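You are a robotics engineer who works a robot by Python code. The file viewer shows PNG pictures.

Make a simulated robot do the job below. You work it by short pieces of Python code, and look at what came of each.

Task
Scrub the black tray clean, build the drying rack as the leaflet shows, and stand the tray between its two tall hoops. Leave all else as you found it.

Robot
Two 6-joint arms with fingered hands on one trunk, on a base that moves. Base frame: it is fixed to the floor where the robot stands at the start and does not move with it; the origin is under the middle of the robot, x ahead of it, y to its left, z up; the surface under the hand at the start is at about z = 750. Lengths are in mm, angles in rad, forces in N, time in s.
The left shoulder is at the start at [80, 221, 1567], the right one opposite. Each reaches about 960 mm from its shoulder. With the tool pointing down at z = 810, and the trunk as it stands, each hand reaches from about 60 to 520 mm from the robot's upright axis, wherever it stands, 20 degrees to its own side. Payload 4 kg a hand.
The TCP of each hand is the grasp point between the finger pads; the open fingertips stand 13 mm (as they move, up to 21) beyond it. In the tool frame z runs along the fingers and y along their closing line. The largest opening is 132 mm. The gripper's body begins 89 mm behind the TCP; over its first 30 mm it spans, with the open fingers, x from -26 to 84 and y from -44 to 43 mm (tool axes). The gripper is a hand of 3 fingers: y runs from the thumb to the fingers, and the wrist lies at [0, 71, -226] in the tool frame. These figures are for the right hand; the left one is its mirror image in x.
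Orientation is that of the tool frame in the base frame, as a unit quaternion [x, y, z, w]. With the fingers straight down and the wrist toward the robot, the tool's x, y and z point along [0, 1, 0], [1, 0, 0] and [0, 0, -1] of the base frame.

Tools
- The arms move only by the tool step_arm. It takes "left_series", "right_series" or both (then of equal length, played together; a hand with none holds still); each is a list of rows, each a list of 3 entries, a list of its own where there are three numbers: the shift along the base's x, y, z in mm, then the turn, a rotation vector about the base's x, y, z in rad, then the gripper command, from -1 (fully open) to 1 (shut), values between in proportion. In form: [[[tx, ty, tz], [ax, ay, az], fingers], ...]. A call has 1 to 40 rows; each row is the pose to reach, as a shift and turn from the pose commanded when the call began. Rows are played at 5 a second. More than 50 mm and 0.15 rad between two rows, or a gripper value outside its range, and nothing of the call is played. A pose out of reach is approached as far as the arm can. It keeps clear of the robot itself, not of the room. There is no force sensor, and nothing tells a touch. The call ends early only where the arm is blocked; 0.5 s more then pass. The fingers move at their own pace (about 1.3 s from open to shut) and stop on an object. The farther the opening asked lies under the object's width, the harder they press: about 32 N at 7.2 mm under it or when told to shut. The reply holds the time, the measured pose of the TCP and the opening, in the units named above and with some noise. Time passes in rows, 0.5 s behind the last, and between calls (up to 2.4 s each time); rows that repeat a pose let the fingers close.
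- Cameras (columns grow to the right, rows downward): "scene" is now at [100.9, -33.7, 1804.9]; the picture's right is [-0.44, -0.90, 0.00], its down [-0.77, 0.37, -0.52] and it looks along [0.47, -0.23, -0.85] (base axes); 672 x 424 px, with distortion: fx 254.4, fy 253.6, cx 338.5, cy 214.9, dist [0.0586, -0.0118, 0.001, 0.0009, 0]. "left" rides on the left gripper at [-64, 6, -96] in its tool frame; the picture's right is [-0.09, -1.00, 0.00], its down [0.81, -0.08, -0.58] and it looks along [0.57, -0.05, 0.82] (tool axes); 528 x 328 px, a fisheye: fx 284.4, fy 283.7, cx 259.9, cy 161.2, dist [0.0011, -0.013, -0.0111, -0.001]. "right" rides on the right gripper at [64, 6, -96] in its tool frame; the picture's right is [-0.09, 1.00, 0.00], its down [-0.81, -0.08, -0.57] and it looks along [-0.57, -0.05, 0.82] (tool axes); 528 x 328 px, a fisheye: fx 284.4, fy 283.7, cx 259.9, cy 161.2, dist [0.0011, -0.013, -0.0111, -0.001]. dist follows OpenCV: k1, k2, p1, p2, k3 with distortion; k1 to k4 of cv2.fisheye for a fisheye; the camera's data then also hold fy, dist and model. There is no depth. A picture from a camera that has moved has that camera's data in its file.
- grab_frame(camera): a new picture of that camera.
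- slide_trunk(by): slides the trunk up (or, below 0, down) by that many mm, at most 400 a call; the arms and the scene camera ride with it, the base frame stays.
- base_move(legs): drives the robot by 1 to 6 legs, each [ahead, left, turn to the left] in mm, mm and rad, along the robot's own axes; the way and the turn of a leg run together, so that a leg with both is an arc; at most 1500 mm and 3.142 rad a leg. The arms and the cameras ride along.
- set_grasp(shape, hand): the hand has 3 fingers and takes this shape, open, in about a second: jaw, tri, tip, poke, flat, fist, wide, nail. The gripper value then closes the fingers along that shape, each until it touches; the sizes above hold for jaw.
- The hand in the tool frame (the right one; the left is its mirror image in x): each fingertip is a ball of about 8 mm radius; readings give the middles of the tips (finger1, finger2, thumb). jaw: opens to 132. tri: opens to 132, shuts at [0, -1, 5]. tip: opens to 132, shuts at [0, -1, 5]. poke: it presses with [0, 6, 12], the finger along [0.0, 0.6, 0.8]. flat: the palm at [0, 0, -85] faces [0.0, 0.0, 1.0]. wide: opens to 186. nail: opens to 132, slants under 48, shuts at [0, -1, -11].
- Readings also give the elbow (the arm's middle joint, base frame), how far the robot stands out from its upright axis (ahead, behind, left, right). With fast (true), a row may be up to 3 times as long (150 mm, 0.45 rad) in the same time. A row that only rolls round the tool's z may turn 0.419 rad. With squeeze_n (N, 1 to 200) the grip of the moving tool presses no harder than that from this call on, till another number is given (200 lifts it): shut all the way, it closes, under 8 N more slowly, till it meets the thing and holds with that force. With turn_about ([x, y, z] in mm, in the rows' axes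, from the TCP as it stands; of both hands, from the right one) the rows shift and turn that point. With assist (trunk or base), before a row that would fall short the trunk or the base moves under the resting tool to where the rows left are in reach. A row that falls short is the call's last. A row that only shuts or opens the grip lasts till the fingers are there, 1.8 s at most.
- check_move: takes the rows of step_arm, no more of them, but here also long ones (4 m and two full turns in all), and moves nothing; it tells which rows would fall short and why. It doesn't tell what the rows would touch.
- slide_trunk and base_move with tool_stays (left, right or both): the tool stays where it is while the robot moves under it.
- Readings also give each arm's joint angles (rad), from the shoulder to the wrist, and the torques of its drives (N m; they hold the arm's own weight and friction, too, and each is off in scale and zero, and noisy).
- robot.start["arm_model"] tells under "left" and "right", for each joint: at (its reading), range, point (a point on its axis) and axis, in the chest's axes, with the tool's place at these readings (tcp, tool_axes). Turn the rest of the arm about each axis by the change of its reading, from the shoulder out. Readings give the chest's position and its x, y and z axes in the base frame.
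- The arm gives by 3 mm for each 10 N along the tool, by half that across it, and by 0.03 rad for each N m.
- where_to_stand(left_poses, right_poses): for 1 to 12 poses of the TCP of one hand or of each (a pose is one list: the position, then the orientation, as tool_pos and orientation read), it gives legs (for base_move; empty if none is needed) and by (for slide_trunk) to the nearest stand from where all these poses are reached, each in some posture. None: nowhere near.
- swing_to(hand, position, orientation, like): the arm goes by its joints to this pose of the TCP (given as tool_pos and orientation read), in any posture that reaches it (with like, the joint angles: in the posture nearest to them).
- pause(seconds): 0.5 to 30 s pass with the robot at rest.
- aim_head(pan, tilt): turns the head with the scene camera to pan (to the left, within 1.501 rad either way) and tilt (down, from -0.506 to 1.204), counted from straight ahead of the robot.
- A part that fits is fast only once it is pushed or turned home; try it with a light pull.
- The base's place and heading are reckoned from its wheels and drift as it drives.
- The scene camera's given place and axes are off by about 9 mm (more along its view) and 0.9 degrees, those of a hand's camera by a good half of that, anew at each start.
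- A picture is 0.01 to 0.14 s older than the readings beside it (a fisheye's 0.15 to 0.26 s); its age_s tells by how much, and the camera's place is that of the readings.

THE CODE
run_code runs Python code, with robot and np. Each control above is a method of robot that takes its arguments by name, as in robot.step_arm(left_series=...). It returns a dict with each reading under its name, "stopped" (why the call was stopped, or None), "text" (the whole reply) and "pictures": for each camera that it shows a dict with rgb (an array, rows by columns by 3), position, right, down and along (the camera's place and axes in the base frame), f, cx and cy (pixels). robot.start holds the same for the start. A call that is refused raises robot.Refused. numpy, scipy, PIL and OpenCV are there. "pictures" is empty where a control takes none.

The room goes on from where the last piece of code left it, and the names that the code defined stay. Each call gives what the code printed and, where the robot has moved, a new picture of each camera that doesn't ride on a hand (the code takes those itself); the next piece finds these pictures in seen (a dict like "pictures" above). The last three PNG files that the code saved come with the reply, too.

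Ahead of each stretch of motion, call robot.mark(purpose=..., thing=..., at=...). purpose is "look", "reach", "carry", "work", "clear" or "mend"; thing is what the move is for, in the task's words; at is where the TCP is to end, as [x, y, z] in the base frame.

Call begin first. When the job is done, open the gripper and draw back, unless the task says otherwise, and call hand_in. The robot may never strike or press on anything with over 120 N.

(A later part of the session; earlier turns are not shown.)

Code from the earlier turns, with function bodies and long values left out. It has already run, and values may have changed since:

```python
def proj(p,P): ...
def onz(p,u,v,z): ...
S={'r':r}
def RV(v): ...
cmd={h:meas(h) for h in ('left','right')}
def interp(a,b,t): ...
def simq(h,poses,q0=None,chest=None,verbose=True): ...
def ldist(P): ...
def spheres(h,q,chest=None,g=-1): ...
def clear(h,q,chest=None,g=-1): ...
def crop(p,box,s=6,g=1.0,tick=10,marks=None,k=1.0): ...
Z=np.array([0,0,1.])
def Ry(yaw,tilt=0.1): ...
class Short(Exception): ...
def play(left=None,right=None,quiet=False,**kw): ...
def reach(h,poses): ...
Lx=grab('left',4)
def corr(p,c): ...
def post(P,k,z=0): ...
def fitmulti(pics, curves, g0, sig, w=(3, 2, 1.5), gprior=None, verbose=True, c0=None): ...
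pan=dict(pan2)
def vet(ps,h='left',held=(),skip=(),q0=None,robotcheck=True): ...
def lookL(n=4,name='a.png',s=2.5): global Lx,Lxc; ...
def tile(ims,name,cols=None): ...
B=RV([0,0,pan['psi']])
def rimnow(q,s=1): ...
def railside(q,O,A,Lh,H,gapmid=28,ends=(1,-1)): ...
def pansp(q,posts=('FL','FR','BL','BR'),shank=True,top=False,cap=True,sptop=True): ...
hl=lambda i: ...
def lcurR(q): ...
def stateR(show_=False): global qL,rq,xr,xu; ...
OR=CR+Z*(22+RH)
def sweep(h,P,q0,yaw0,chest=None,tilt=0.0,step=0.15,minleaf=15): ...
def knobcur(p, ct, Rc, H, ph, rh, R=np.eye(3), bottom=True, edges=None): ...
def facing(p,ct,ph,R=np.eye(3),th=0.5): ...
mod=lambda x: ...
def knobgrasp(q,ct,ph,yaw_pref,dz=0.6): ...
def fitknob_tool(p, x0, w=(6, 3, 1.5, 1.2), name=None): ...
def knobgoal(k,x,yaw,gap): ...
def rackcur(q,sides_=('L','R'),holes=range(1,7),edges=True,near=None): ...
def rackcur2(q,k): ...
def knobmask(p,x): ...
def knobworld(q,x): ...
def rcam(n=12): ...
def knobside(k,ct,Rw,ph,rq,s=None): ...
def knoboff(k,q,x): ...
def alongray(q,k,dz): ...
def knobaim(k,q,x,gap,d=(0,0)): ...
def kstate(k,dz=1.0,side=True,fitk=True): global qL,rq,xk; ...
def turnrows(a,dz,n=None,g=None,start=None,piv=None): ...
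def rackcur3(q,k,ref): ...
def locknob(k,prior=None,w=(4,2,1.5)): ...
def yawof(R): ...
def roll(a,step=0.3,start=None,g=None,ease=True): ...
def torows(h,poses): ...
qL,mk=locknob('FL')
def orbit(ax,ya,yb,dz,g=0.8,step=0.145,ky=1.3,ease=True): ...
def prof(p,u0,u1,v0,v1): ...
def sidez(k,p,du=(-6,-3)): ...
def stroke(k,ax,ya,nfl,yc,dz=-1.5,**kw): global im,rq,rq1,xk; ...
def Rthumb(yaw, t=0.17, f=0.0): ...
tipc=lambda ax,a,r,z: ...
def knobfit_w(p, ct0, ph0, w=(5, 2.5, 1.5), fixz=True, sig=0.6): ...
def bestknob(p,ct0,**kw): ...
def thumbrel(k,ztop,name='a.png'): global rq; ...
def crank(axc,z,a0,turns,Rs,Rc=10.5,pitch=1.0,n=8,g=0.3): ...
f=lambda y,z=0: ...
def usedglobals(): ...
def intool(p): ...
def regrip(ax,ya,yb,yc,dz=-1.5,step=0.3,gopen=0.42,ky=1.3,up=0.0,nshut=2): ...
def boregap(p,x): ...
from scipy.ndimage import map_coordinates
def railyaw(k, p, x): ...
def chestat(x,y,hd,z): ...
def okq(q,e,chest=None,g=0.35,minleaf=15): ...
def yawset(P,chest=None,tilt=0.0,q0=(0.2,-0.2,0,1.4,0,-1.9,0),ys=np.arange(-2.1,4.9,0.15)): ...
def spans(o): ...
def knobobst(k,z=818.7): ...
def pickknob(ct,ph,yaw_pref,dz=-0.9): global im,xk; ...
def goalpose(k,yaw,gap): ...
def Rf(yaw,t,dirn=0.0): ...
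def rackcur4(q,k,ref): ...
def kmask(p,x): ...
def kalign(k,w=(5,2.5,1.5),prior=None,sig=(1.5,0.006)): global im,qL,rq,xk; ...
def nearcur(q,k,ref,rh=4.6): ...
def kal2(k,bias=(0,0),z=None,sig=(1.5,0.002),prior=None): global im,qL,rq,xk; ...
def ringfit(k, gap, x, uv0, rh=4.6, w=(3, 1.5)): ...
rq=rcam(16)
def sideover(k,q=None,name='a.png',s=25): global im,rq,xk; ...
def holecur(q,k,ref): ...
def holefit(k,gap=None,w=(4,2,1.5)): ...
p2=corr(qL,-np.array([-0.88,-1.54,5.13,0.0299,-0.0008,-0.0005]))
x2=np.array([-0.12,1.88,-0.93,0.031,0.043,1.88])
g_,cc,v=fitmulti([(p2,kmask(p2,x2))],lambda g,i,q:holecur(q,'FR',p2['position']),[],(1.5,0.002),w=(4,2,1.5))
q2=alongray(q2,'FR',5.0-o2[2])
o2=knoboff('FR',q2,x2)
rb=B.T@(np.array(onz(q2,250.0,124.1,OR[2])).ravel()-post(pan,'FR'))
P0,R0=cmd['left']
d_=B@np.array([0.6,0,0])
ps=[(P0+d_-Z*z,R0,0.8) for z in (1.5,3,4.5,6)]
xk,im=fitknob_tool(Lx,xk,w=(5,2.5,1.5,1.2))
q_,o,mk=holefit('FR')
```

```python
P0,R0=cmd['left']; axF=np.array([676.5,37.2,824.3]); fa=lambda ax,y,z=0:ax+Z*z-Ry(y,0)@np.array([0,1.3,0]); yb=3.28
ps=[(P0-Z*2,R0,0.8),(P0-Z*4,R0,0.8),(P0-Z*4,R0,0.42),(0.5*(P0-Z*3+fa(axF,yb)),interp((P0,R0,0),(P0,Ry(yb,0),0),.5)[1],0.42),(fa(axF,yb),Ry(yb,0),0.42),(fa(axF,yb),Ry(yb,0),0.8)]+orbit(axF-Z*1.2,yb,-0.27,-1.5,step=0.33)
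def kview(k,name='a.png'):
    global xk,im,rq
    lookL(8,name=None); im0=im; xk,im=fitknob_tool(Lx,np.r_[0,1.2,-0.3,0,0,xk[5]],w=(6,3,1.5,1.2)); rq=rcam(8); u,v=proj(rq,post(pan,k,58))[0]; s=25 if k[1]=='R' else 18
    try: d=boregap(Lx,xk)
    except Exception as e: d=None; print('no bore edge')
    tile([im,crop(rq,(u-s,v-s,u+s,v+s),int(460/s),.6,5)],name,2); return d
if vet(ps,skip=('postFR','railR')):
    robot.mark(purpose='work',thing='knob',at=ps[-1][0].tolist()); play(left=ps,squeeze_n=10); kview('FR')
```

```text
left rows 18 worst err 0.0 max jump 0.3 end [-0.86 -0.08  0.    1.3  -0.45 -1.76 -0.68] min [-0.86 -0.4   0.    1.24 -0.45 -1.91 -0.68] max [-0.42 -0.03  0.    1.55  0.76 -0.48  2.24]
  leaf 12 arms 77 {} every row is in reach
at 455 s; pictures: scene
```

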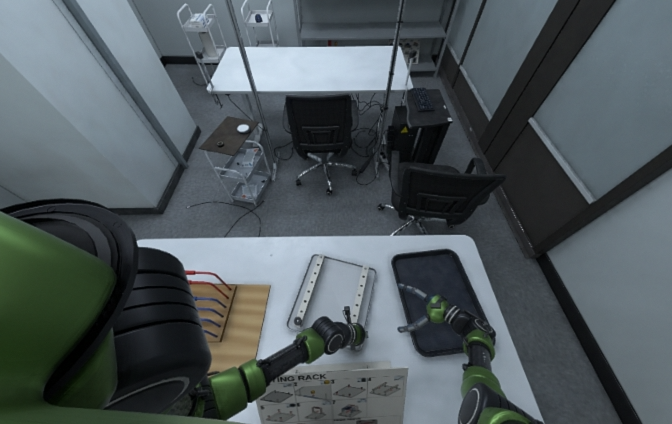

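```python
qs=simq('left',ps); print([(round(yawof(p[1]),2),int(clear('left',q,None,p[2])['leaf'])) for p,q in zip(ps,qs)])
s_=spheres('left',qs[1],None,0.8); d_=ldist(s_[:,:3])-s_[:,3]; print(np.argmin(d_),s_[np.argmin(d_)]); s_=spheres('left',qs[-1],None,0.8); d_=ldist(s_[:,:3])-s_[:,3]; print(np.argmin(d_),s_[np.argmin(d_)])
```

```text
left rows 18 worst err 0.0 max jump 0.3 end [-0.86 -0.08  0.    1.3  -0.45 -1.76 -0.68] min [-0.86 -0.4   0.    1.24 -0.45 -1.91 -0.68] max [-0.42 -0.03  0.    1.55  0.76 -0.48  2.24]
[(np.float64(3.3), 13), (np.float64(3.3), 12), (np.float64(3.3), 12), (np.float64(3.29), 29), (np.float64(3.28), 45), (np.float64(3.28), 45), (np.float64(3.09), 50), (np.float64(2.77), 58), (np.float64(2.45), 61), (np.float64(2.13), 61), (np.float64(1.81), 62), (np.float64(1.49), 64), (np.float64(1.17), 65), (np.float64(0.85), 62), (np.float64(0.53), 52), (np.float64(0.21), 46), (np.float64(-0.11), 29), (np.float64(-0.27), 19)]
15 [ 633.62  105.76 1042.22   62.  ]
15 [ 657.95  -29.65 1047.2    62.  ]
at 455 s; pictures: none, as the robot has not moved
```

```python
ps=ps[:6]+orbit(axF-Z*1.2,yb,-0.2,-1.5,step=0.33); t_=reach('left',ps); print(t_[:40])
if t_.startswith('every'):
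    robot.mark(purpose='work',thing='knob',at=ps[-1][0].tolist()); play(left=ps,squeeze_n=10); kview('FR')
```

```text
every row is in reach
left fingertips at
left t 460.3 pos [676.6  40.9 821.3] err [-0.16  2.43 -0.3 ] rot [-0.002, 0.0, 0.006] gap 23.6 q [-0.84 -0.09  0.    1.3  -0.41 -1.78 -0.62] tq [-1.02  4.2   0.62  4.12  0.05  0.2  -0.11]
cam-cmd [ 1.74  3.56 -0.15] [[-12.2, 18.0, 4.6], [12.6, 16.4, 3.0], [0.4, -17.5, 2.9]] 23.6
knob in tool [1.91, 0.86, -0.14] [0.06, 0.013, 1.994] rms 0.44
dark band 1.4 post top under knob top 0.2 contrast 41 1
at 460 s; pictures: scene, a.png
```

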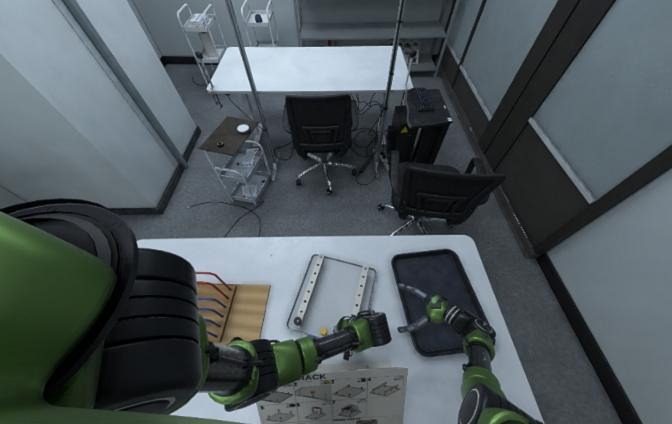

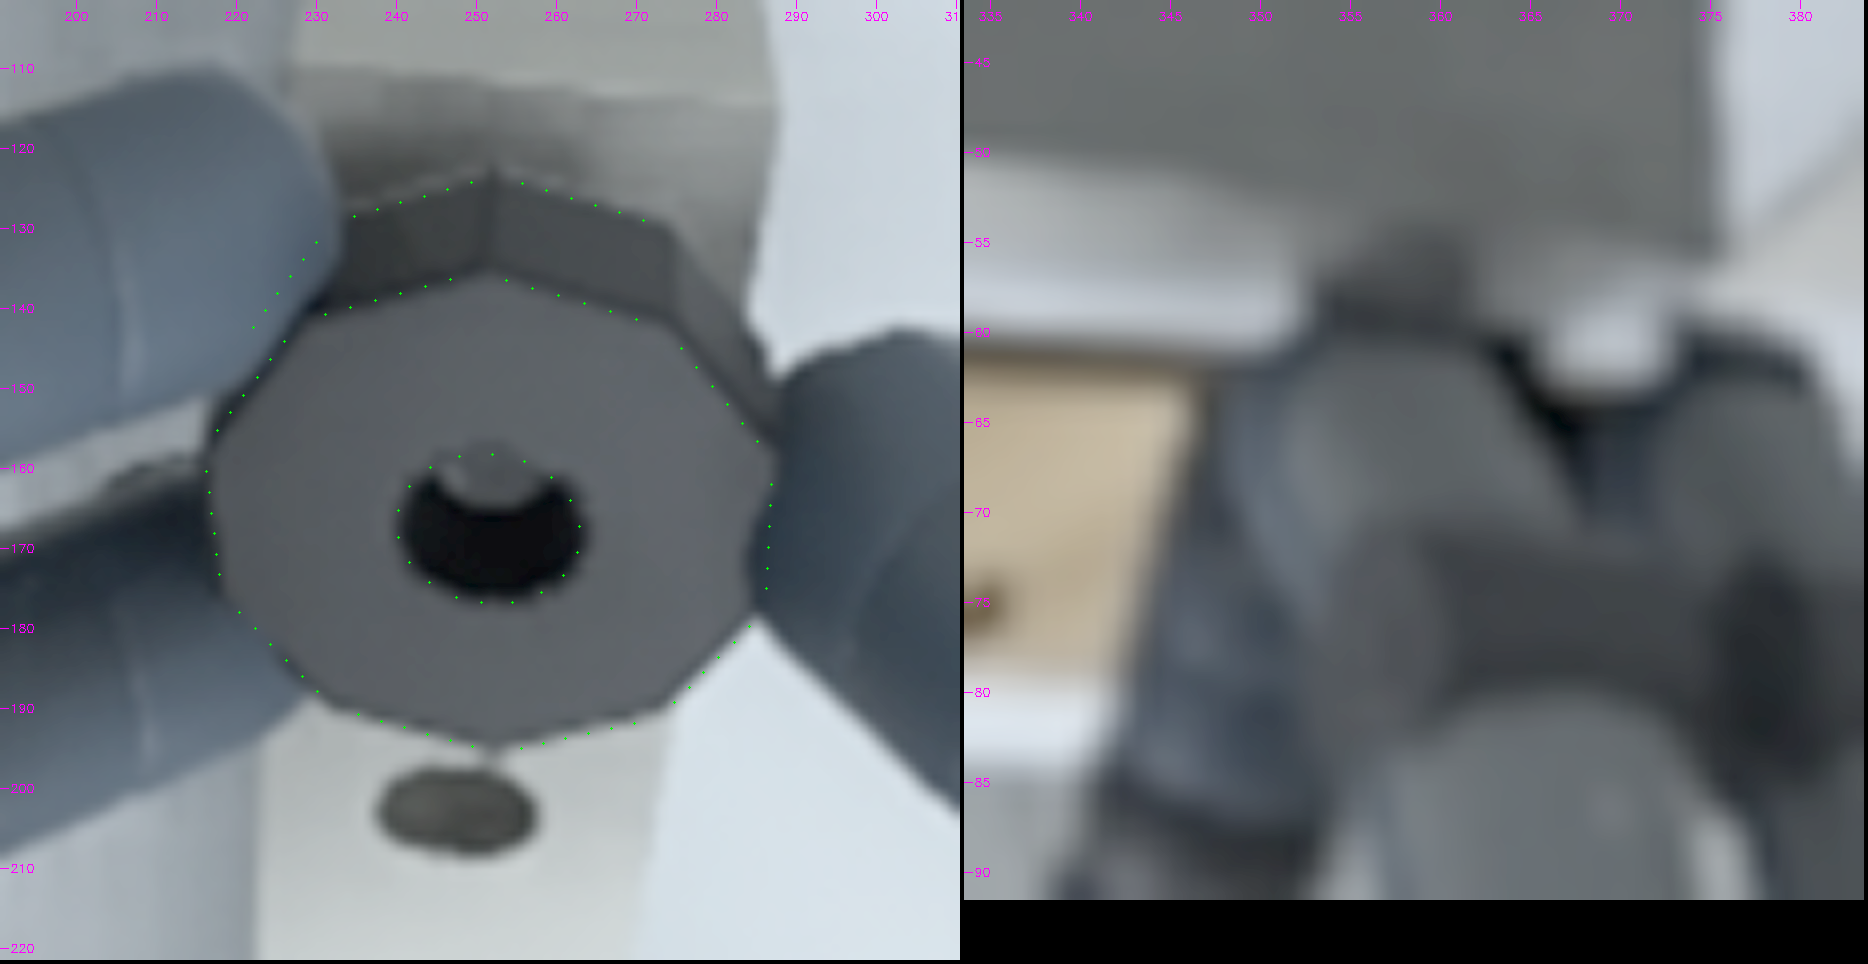

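```python
def boregap(p,x,quiet=False):
    pt=intool(p); Rx_=RV([x[3],x[4],0]); s=np.linspace(-7,8,151); o=[]
    for off in (-0.6,0,0.6):
        uv=proj(pt,x[:3]+np.outer(s,Rx_@[1,0,0])+np.array([0,off,0])); o.append(map_coordinates(p['rgb'].astype(float).mean(2),[uv[:,1],uv[:,0]],order=3))
    a=np.mean(o,0); i=np.argmin(np.where((s>2)&(s<4.2),a,999)); lo=a[i]; hr=a[(s>6)].mean(); hl=a[(s>-4)&(s<3)].max()
    jl=i
    while jl>0 and a[jl]<(lo+hl)/2: jl-=1
    jr=i
    while jr<150 and a[jr]<(lo+hr)/2: jr+=1
    e0=np.interp((lo+hl)/2,[a[jl+1],a[jl]],[s[jl+1],s[jl]]); e1=np.interp((lo+hr)/2,[a[jr-1],a[jr]],[s[jr-1],s[jr]])
    cpos=Rx_.T@(pt['position']-x[:3]); dd=(e1-e0-1.25)/((-cpos[0]+2)/-cpos[2])
    if not quiet: print('   post top under knob top',round(dd,2),'contrast',int(hl-lo),int(hr-lo))
    return dd if hl-lo>8 else None
print(boregap(Lx,xk))
def lagof(x): return (x[5]-1.885+np.pi/10)%(np.pi/5)-np.pi/10
def stroke2(k,ax,ya,ymax,yc,dz=-0.8,step=0.34,g=0.8,**kw):
    yb=ya+lagof(xk); yb+=np.floor((ymax-yb)/(np.pi/5))*np.pi/5
    ps=regrip(ax,ya,yb,yc,dz=dz,step=step,nshut=1); ps=[(p,R,g if g_>0.7 else g_) for p,R,g_ in ps]; t_=reach('left',ps); qs=simq('left',ps,verbose=False); lf=min(clear('left',q,None,p[2])['leaf'] for q,p in zip(qs,ps))
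    print('stroke',round(yb,2),'->',yc,'rows',len(ps),'leaf',int(lf))
    if not t_.startswith('every') or lf<15: print(t_[:200]); raise Short('not played')
    robot.mark(purpose='work',thing='knob',at=ps[-1][0].tolist()); play(left=ps,quiet=True,**kw); print('   t',S['r']['t'],S['r']['left_tool_pos'],S['r']['left_joint torques']); return kview(k)
axF=np.array([677.3,37.5,823.4]); ya=-0.2
for i in range(3):
    d=stroke2('FR',axF-Z*0.6*i,ya,3.62,-0.25); ya=-0.25
```

```text
post top under knob top 6.42 contrast 35 48
6.417506215716441
stroke 3.05 -> -0.25 rows 24 leaf 22
   t 466.9 [676.3, 39.7, 821.0] [0.57, 5.91, 0.64, 5.3, -0.9, 0.29, 0.14]
cam-cmd [ 0.55  2.12 -2.81] [[-12.2, 18.0, 4.6], [12.6, 16.4, 3.0], [0.4, -17.5, 2.9]] 22.5
knob in tool [0.88, 1.16, -0.76] [0.041, -0.006, 2.038] rms 0.3
   post top under knob top 5.62 contrast 48 47
stroke 3.04 -> -0.25 rows 24 leaf 21
   t 473.9 [676.3, 39.2, 820.6] [-0.24, 5.77, 0.59, 5.44, -1.09, 0.14, 0.1]
cam-cmd [ 1.45  2.52 -2.4 ] [[-12.2, 18.0, 4.6], [12.1, 17.2, 5.1], [-0.1, -19.2, 2.9]] 22.8
knob in tool [0.67, 0.7, -1.0] [0.037, -0.01, 1.967] rms 0.35
   post top under knob top 5.13 contrast 62 47
stroke 3.6 -> -0.25 rows 28 leaf 21
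   t 481.8 [676.8, 41.8, 819.1] [0.68, 4.65, 0.57, 4.7, -0.91, 0.01, 0.05]
cam-cmd [ 2.28  1.81 -3.29] [[-11.9, 16.5, 3.5], [12.1, 17.2, 5.1], [-0.2, -17.8, 2.5]] 22.4
knob in tool [1.56, 0.58, -1.02] [0.036, -0.01, 1.945] rms 0.35
   post top under knob top 4.3 contrast 84 46
at 482 s; pictures: scene, a.png
```

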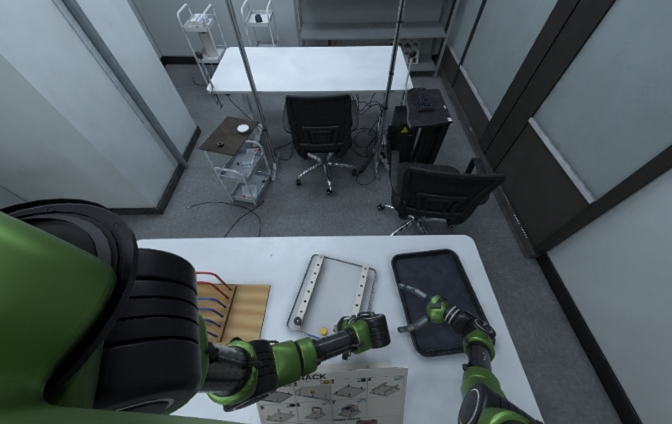

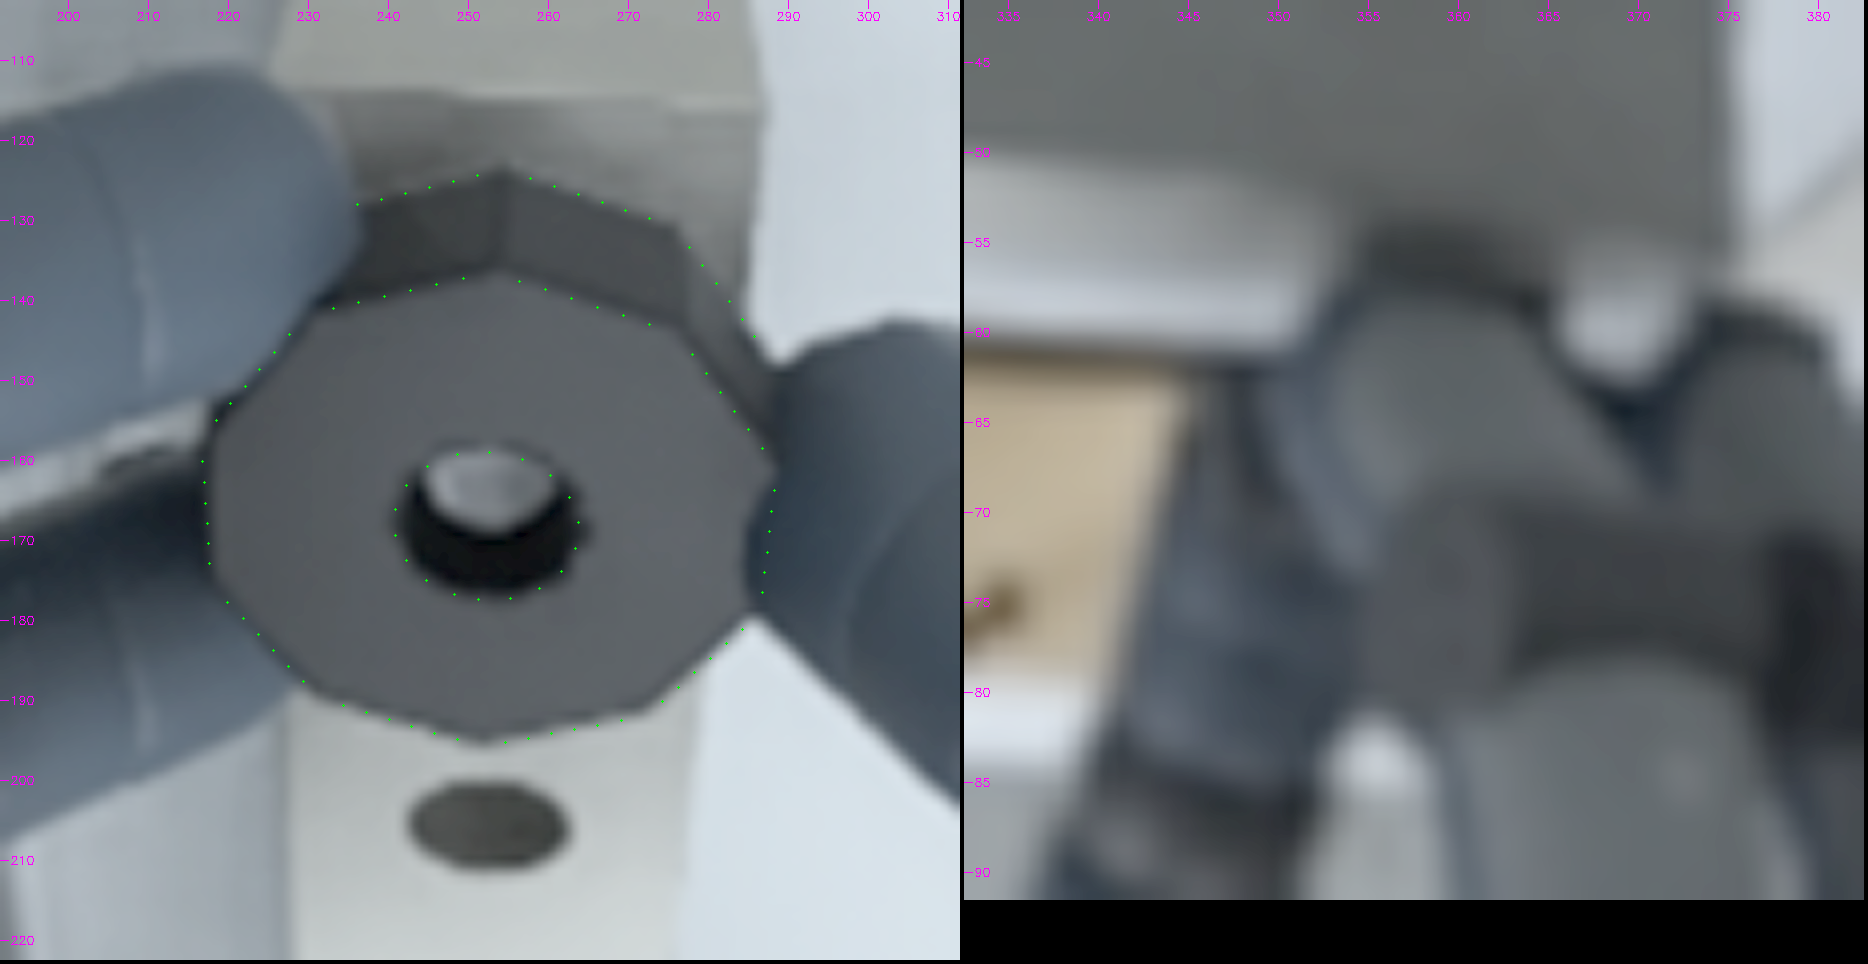

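```python
axF=np.array([677.6,37.5,822.0])
for i in range(3):
    d=stroke2('FR',axF-Z*0.35*i,-0.25,3.62,-0.25,dz=-0.4)
    if d is not None and d<2.05: break
```

```text
stroke 3.58 -> -0.25 rows 28 leaf 21
   t 489.7 [677.3, 40.5, 818.8] [-0.26, 5.19, 0.56, 5.14, -1.04, -0.13, 0.04]
cam-cmd [ 1.    2.87 -2.3 ] [[-11.9, 16.5, 3.5], [11.5, 17.4, 4.9], [-0.2, -17.8, 2.5]] 22.6
knob in tool [1.09, 0.83, 0.14] [0.016, -0.012, 1.909] rms 0.34
   post top under knob top 3.83 contrast 115 45
stroke 3.54 -> -0.25 rows 28 leaf 21
   t 497.5 [677.3, 41.6, 819.4] [0.3, 6.38, 0.54, 5.78, -1.76, 0.24, 0.26]
cam-cmd [ 0.77  2.01 -2.61] [[-12.6, 17.7, 5.0], [12.0, 19.3, 5.5], [0.4, -19.4, 2.5]] 22.7
knob in tool [1.34, 0.79, 0.17] [0.018, -0.004, 1.892] rms 0.37
   post top under knob top 3.04 contrast 134 48
stroke 3.53 -> -0.25 rows 28 leaf 21
   t 505.3 [676.8, 41.6, 819.7] [-0.24, 5.92, 0.57, 5.43, -1.03, 0.12, 0.11]
cam-cmd [ 0.21  1.7  -3.04] [[-11.8, 17.5, 4.5], [11.6, 18.1, 5.2], [0.4, -19.4, 2.5]] 23.4
knob in tool [1.99, 0.66, 1.43] [0.024, 0.003, 1.902] rms 0.37
   post top under knob top 1.81 contrast 149 50
at 505 s; pictures: scene, a.png
```

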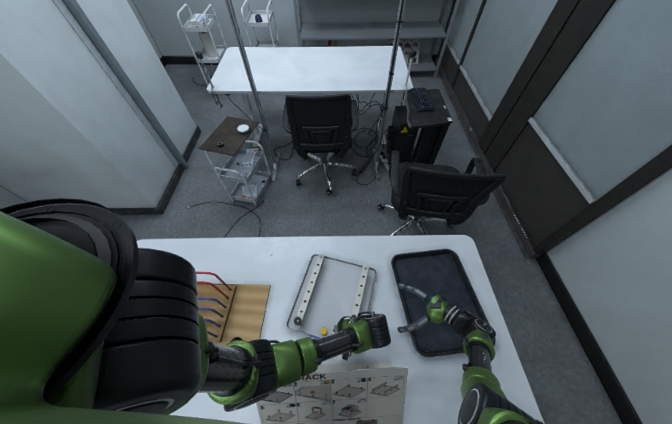

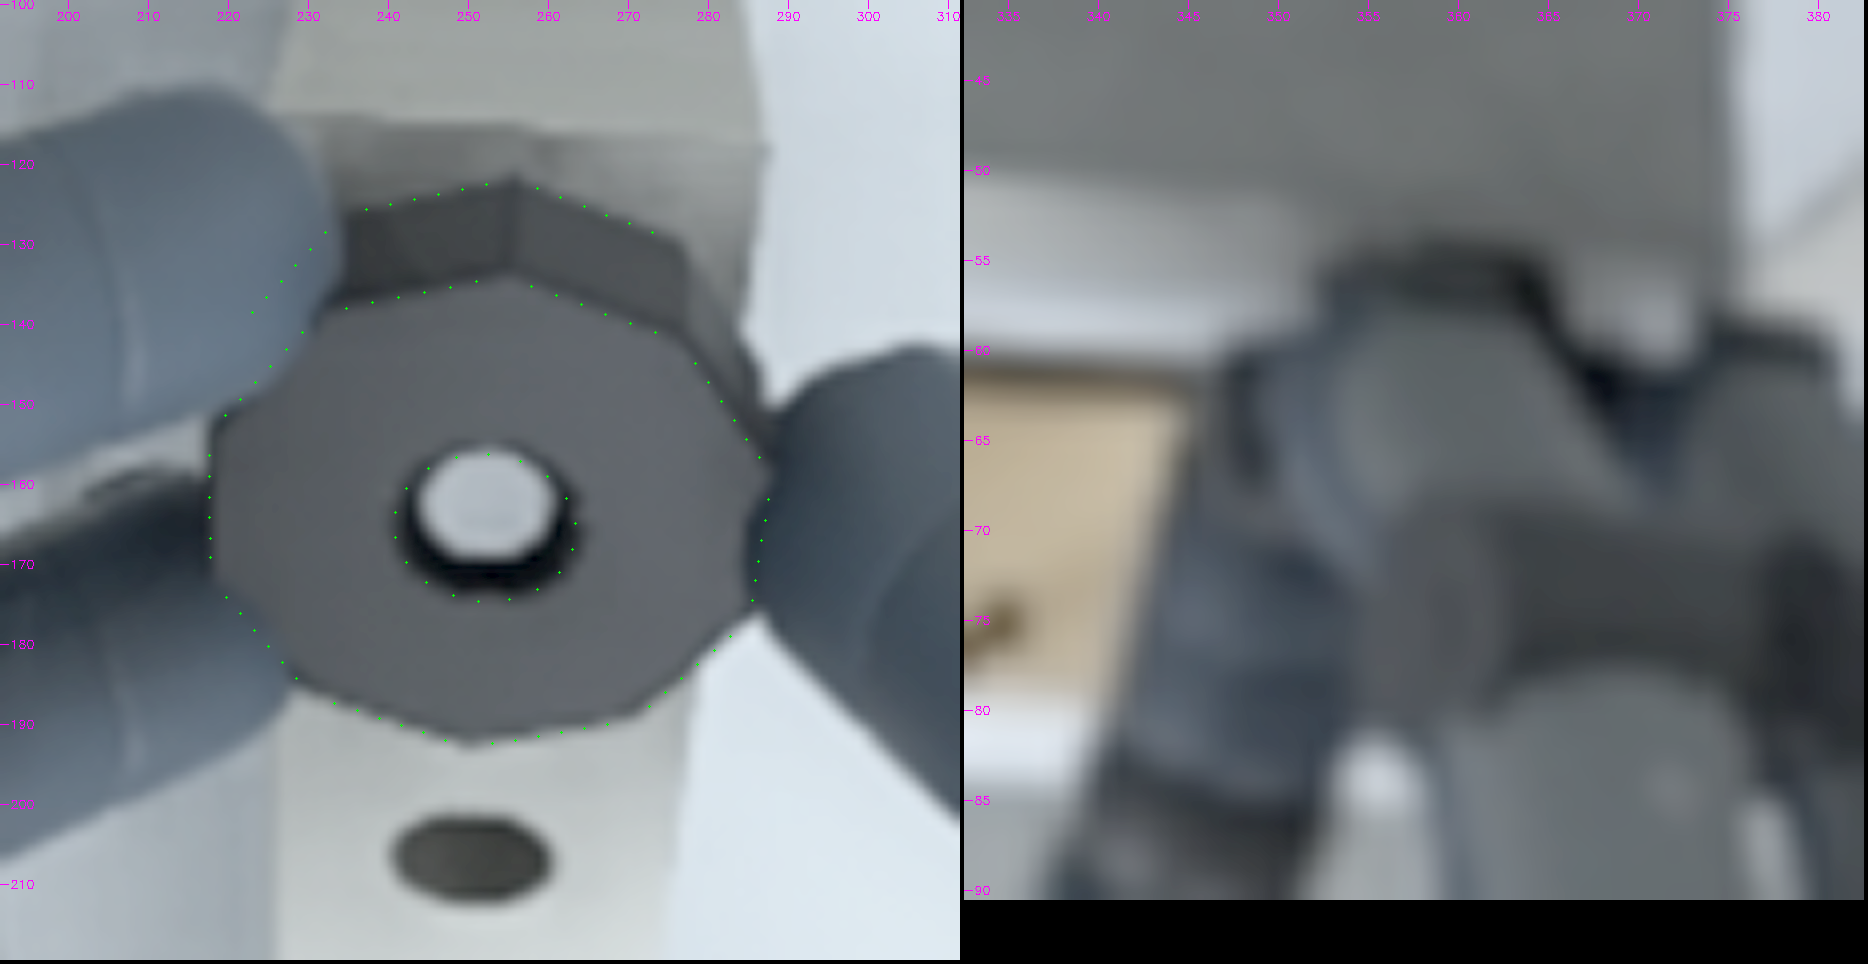

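```python
def firm(k,ax,ya,a=0.33):
    global xk
    ph0=xk[5]; ps=[(fa(ax,ya),Ry(ya,0),0.95)]+orbit(ax,ya,ya-a,0,g=0.95,step=0.12,ease=False); t_=reach('left',ps)
    if not t_.startswith('every'): print(t_[:200]); raise Short('not played')
    robot.mark(purpose='work',thing='knob',at=ps[-1][0].tolist()); play(left=ps,squeeze_n=24); xk[5]=ph0+a*0.5; d=kview(k)
    print('hand turned',a,'knob lagged',round(xk[5]-ph0,3)); return xk[5]-ph0
axF=np.array([677.9,37.5,821.0]); d=stroke2('FR',axF,-0.25,2.4,0.1,dz=0,squeeze_n=12); print('lag',lagof(xk))
```

```text
stroke 2.28 -> 0.1 rows 19 leaf 21
   t 511.4 [679.6, 42.0, 818.3] [-1.82, 4.84, 0.62, 4.66, 0.66, -0.32, -0.47]
cam-cmd [ 1.36  2.13 -3.39] [[-11.7, 18.9, 4.4], [12.3, 14.9, 3.7], [0.6, -18.3, 3.6]] 21.8
knob in tool [-0.44, 0.92, 2.43] [0.056, -0.01, 1.997] rms 0.43
   post top under knob top 2.0 contrast 177 61
lag 0.11166077121961338
at 511 s; pictures: scene, a.png
```

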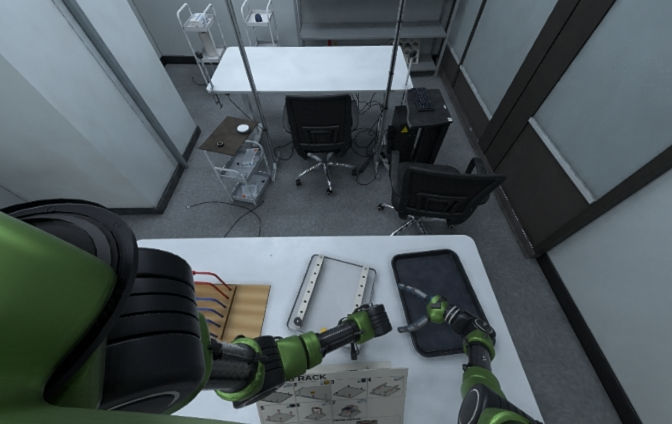

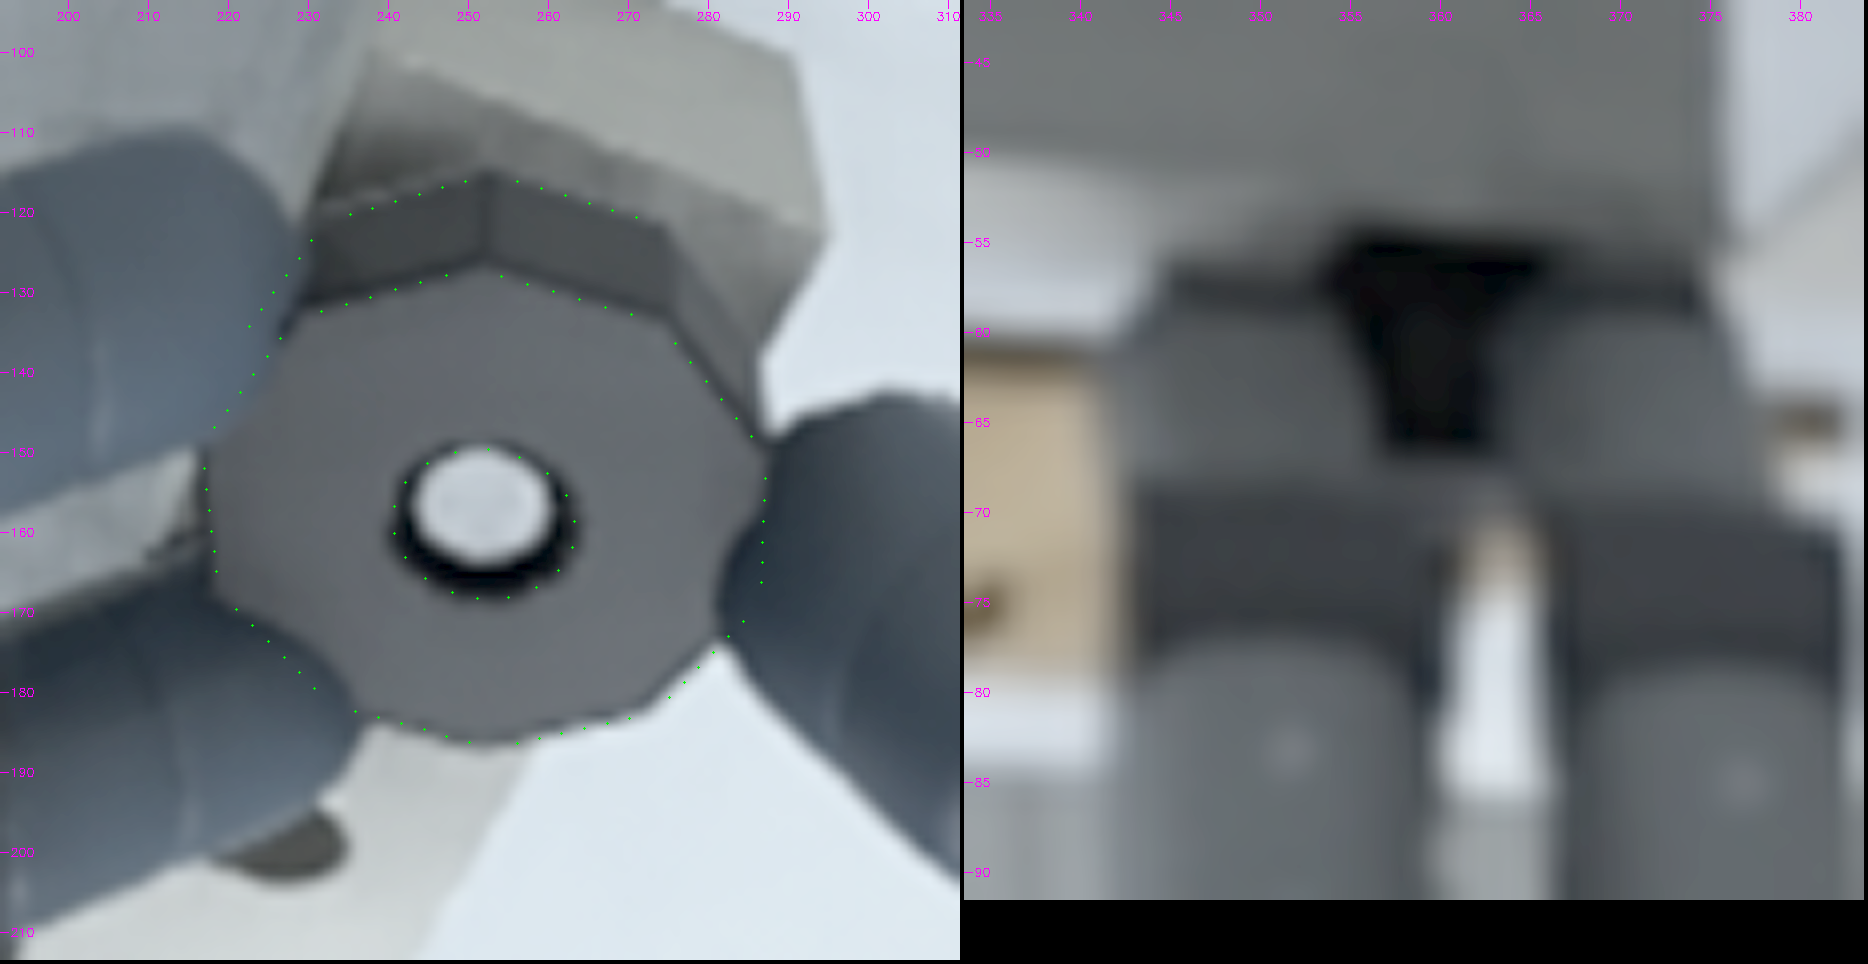

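```python
lag=firm('FR',axF,0.1,0.3); print(S['r']['left_joint torques'])
def pull(k):
    P0,R0=cmd['left']; Rb=RV(Z*0.1)@R0; z0=S['r']['left_tool_pos'][2]
    robot.mark(purpose='work',thing='knob',at=(P0+Z*4).tolist()); play(left=[(P0+Z*1,Rb,0.95),(P0+Z*4,Rb,0.95)],quiet=True); print('hand rose',round(S['r']['left_tool_pos'][2]-z0,1),'of 4'); kview(k)
if lag>0.2: pull('FR')
```

```text
left t 512.7 pos [681.4  41.9 818.5] err [ 3.24  3.13 -2.5 ] rot [0.001, -0.008, 0.014] gap 21.2 q [-0.84 -0.08  0.    1.28 -0.42 -1.77 -0.61] tq [-2.45  2.91  0.62  3.98  1.55 -1.   -0.65]
cam-cmd [ 5.41  0.54 -1.87] [[-11.7, 18.9, 4.4], [12.6, 11.1, 3.5], [-0.5, -17.3, 3.2]] 21.2
knob in tool [-0.89, 0.96, 2.57] [0.039, 0.457, 2.088] rms 0.49
   post top under knob top 6.26 contrast 146 42
hand turned 0.3 knob lagged 0.091
[-2.45, 2.91, 0.62, 3.98, 1.55, -1.0, -0.65]
at 513 s; pictures: scene, a.png
```

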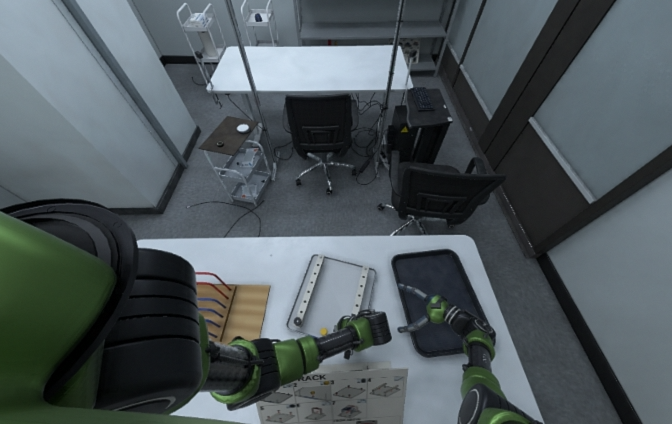

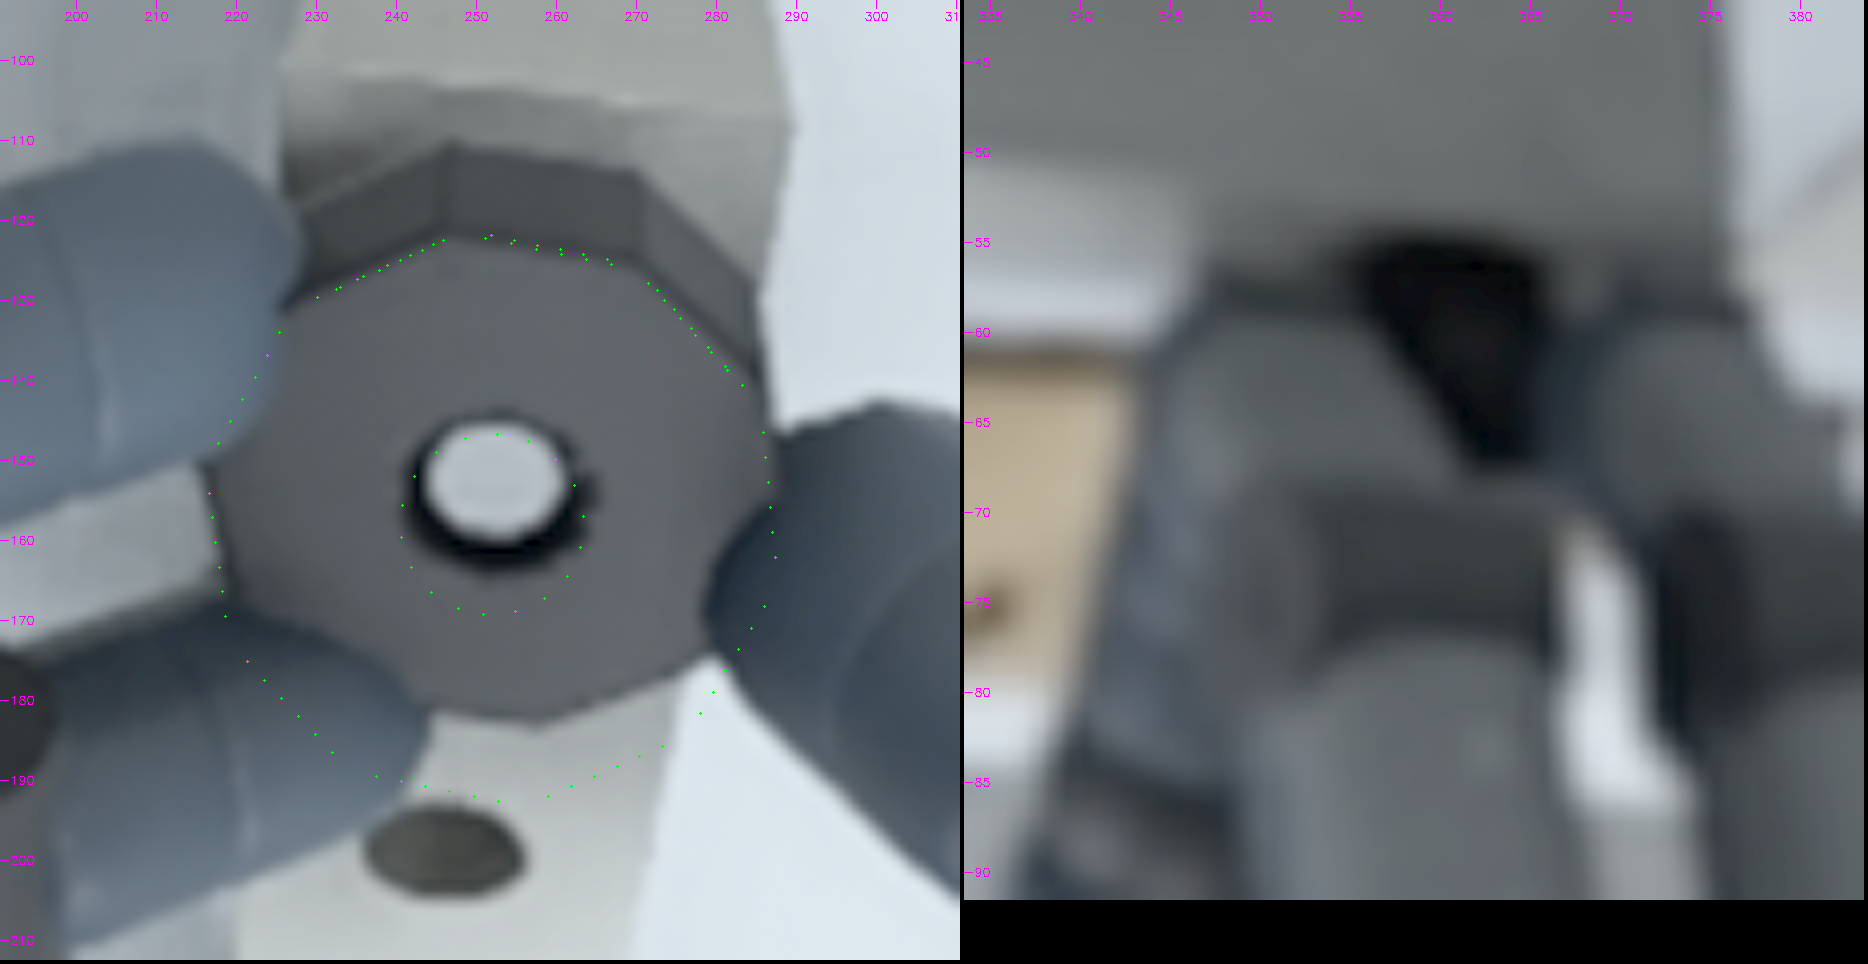

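```python
def refit(x0s):
    best=None
    import io,contextlib
    for x0 in x0s:
        b=io.StringIO()
        with contextlib.redirect_stdout(b): x,im_=fitknob_tool(Lx,x0,w=(5,2.5,1.5,1.2))
        sc=float(b.getvalue().split('rms')[1])+2*np.hypot(x[3],x[4])
        if best is None or sc<best[0]: best=(sc,x,im_,b.getvalue())
    print(best[3],end=''); return best[1],best[2]
def kview(k,name='a.png'):
    global xk,im,rq
    lookL(8,name=None); xk,im=refit([np.r_[dx,1.0,0.5,0,0,xk[5]+dp] for dx in (0.8,-2.5) for dp in (0,0.2)]); rq=rcam(8); u,v=proj(rq,post(pan,k,58))[0]; s=25 if k[1]=='R' else 18
    try: d=boregap(Lx,xk)
    except Exception as e: d=None; print('no bore edge')
    tile([im,crop(rq,(u-s,v-s,u+s,v+s),int(460/s),.6,5)],name,2); return d
kview('FR'); print('lag since before the twist',xk[5]-1.997)
```

```text
cam-cmd [ 5.41  0.54 -1.87] [[-11.7, 18.9, 4.4], [12.6, 11.1, 3.5], [-0.5, -17.3, 3.2]] 21.2
knob in tool [-3.73, 0.98, 0.24] [0.006, -0.025, 2.134] rms 0.29
   post top under knob top 1.87 contrast 151 49
lag since before the twist 0.13708446279106545
at 513 s; pictures: a.png
```

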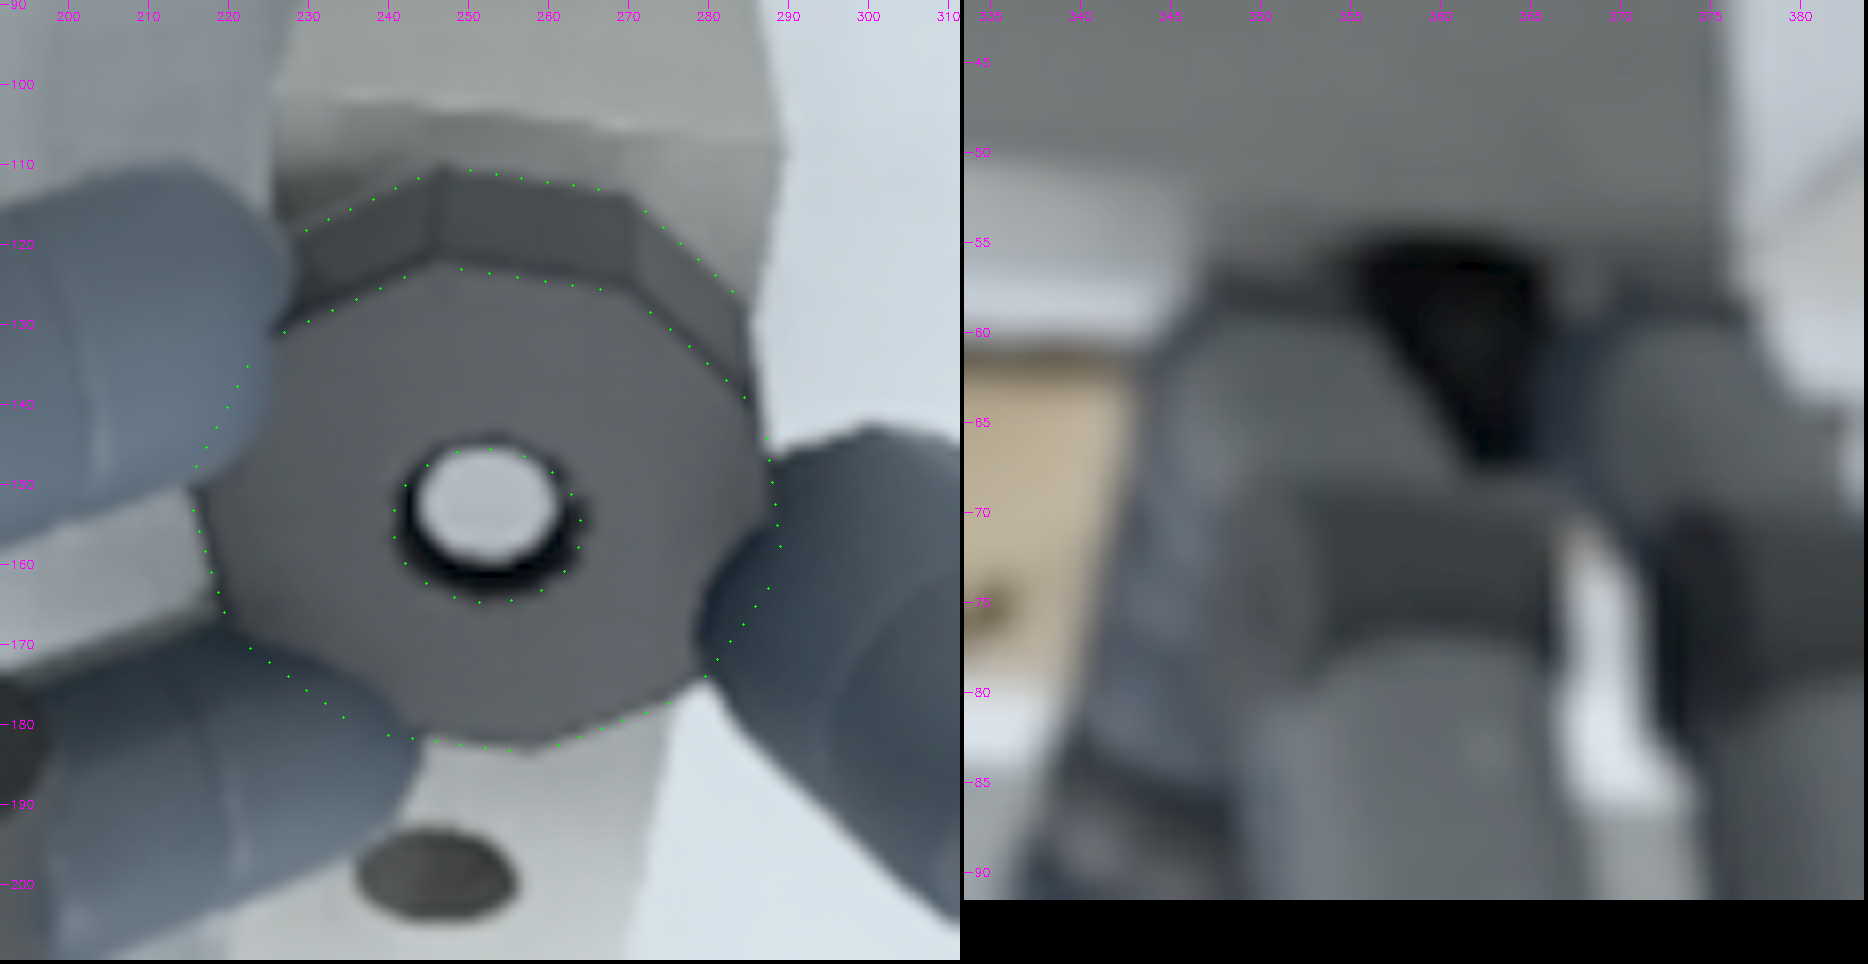

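```python
def firm2(k,ax,ya,ymax,a=0.33):
    yb=ya+(xk[5]-1.885); yb+=np.floor((ymax-yb)/(np.pi/5))*np.pi/5
    ps=regrip(ax,ya,yb,yb-a,dz=0,step=0.14,nshut=1); ps=[(p,R,0.95 if g>0.7 else g) for p,R,g in ps]; t_=reach('left',ps)
    if not t_.startswith('every'): print(t_[:200]); raise Short('not played')
    robot.mark(purpose='work',thing='knob',at=ps[-1][0].tolist()); play(left=ps,squeeze_n=24); xk[5]=1.885+a*0.4; kview(k); print('hand turned',a,'knob lagged',round(xk[5]-1.885,3),'yaw now',yb-a); return xk[5]-1.885
lag=firm2('FR',np.array([678.0,37.5,820.6]),-0.2,0.3,0.28)
```

```text
left t 516.7 pos [678.7  40.4 818.9] err [ 0.4   1.63 -1.7 ] rot [0.002, -0.002, 0.01] gap 20.1 q [-0.84 -0.09  0.    1.29 -0.43 -1.76 -0.64] tq [-1.65  3.88  0.55  4.45  0.44 -0.59 -0.4 ]
cam-cmd [ 1.72  2.4  -2.69] [[-12.2, 17.2, 4.9], [11.7, 16.2, 3.5], [0.2, -17.5, 2.6]] 20.1
knob in tool [-0.63, 0.9, 0.86] [0.024, -0.014, 2.166] rms 0.3
   post top under knob top 1.93 contrast 154 46
hand turned 0.28 knob lagged 0.281 yaw now -0.23091553720893448
at 517 s; pictures: scene, a.png
```

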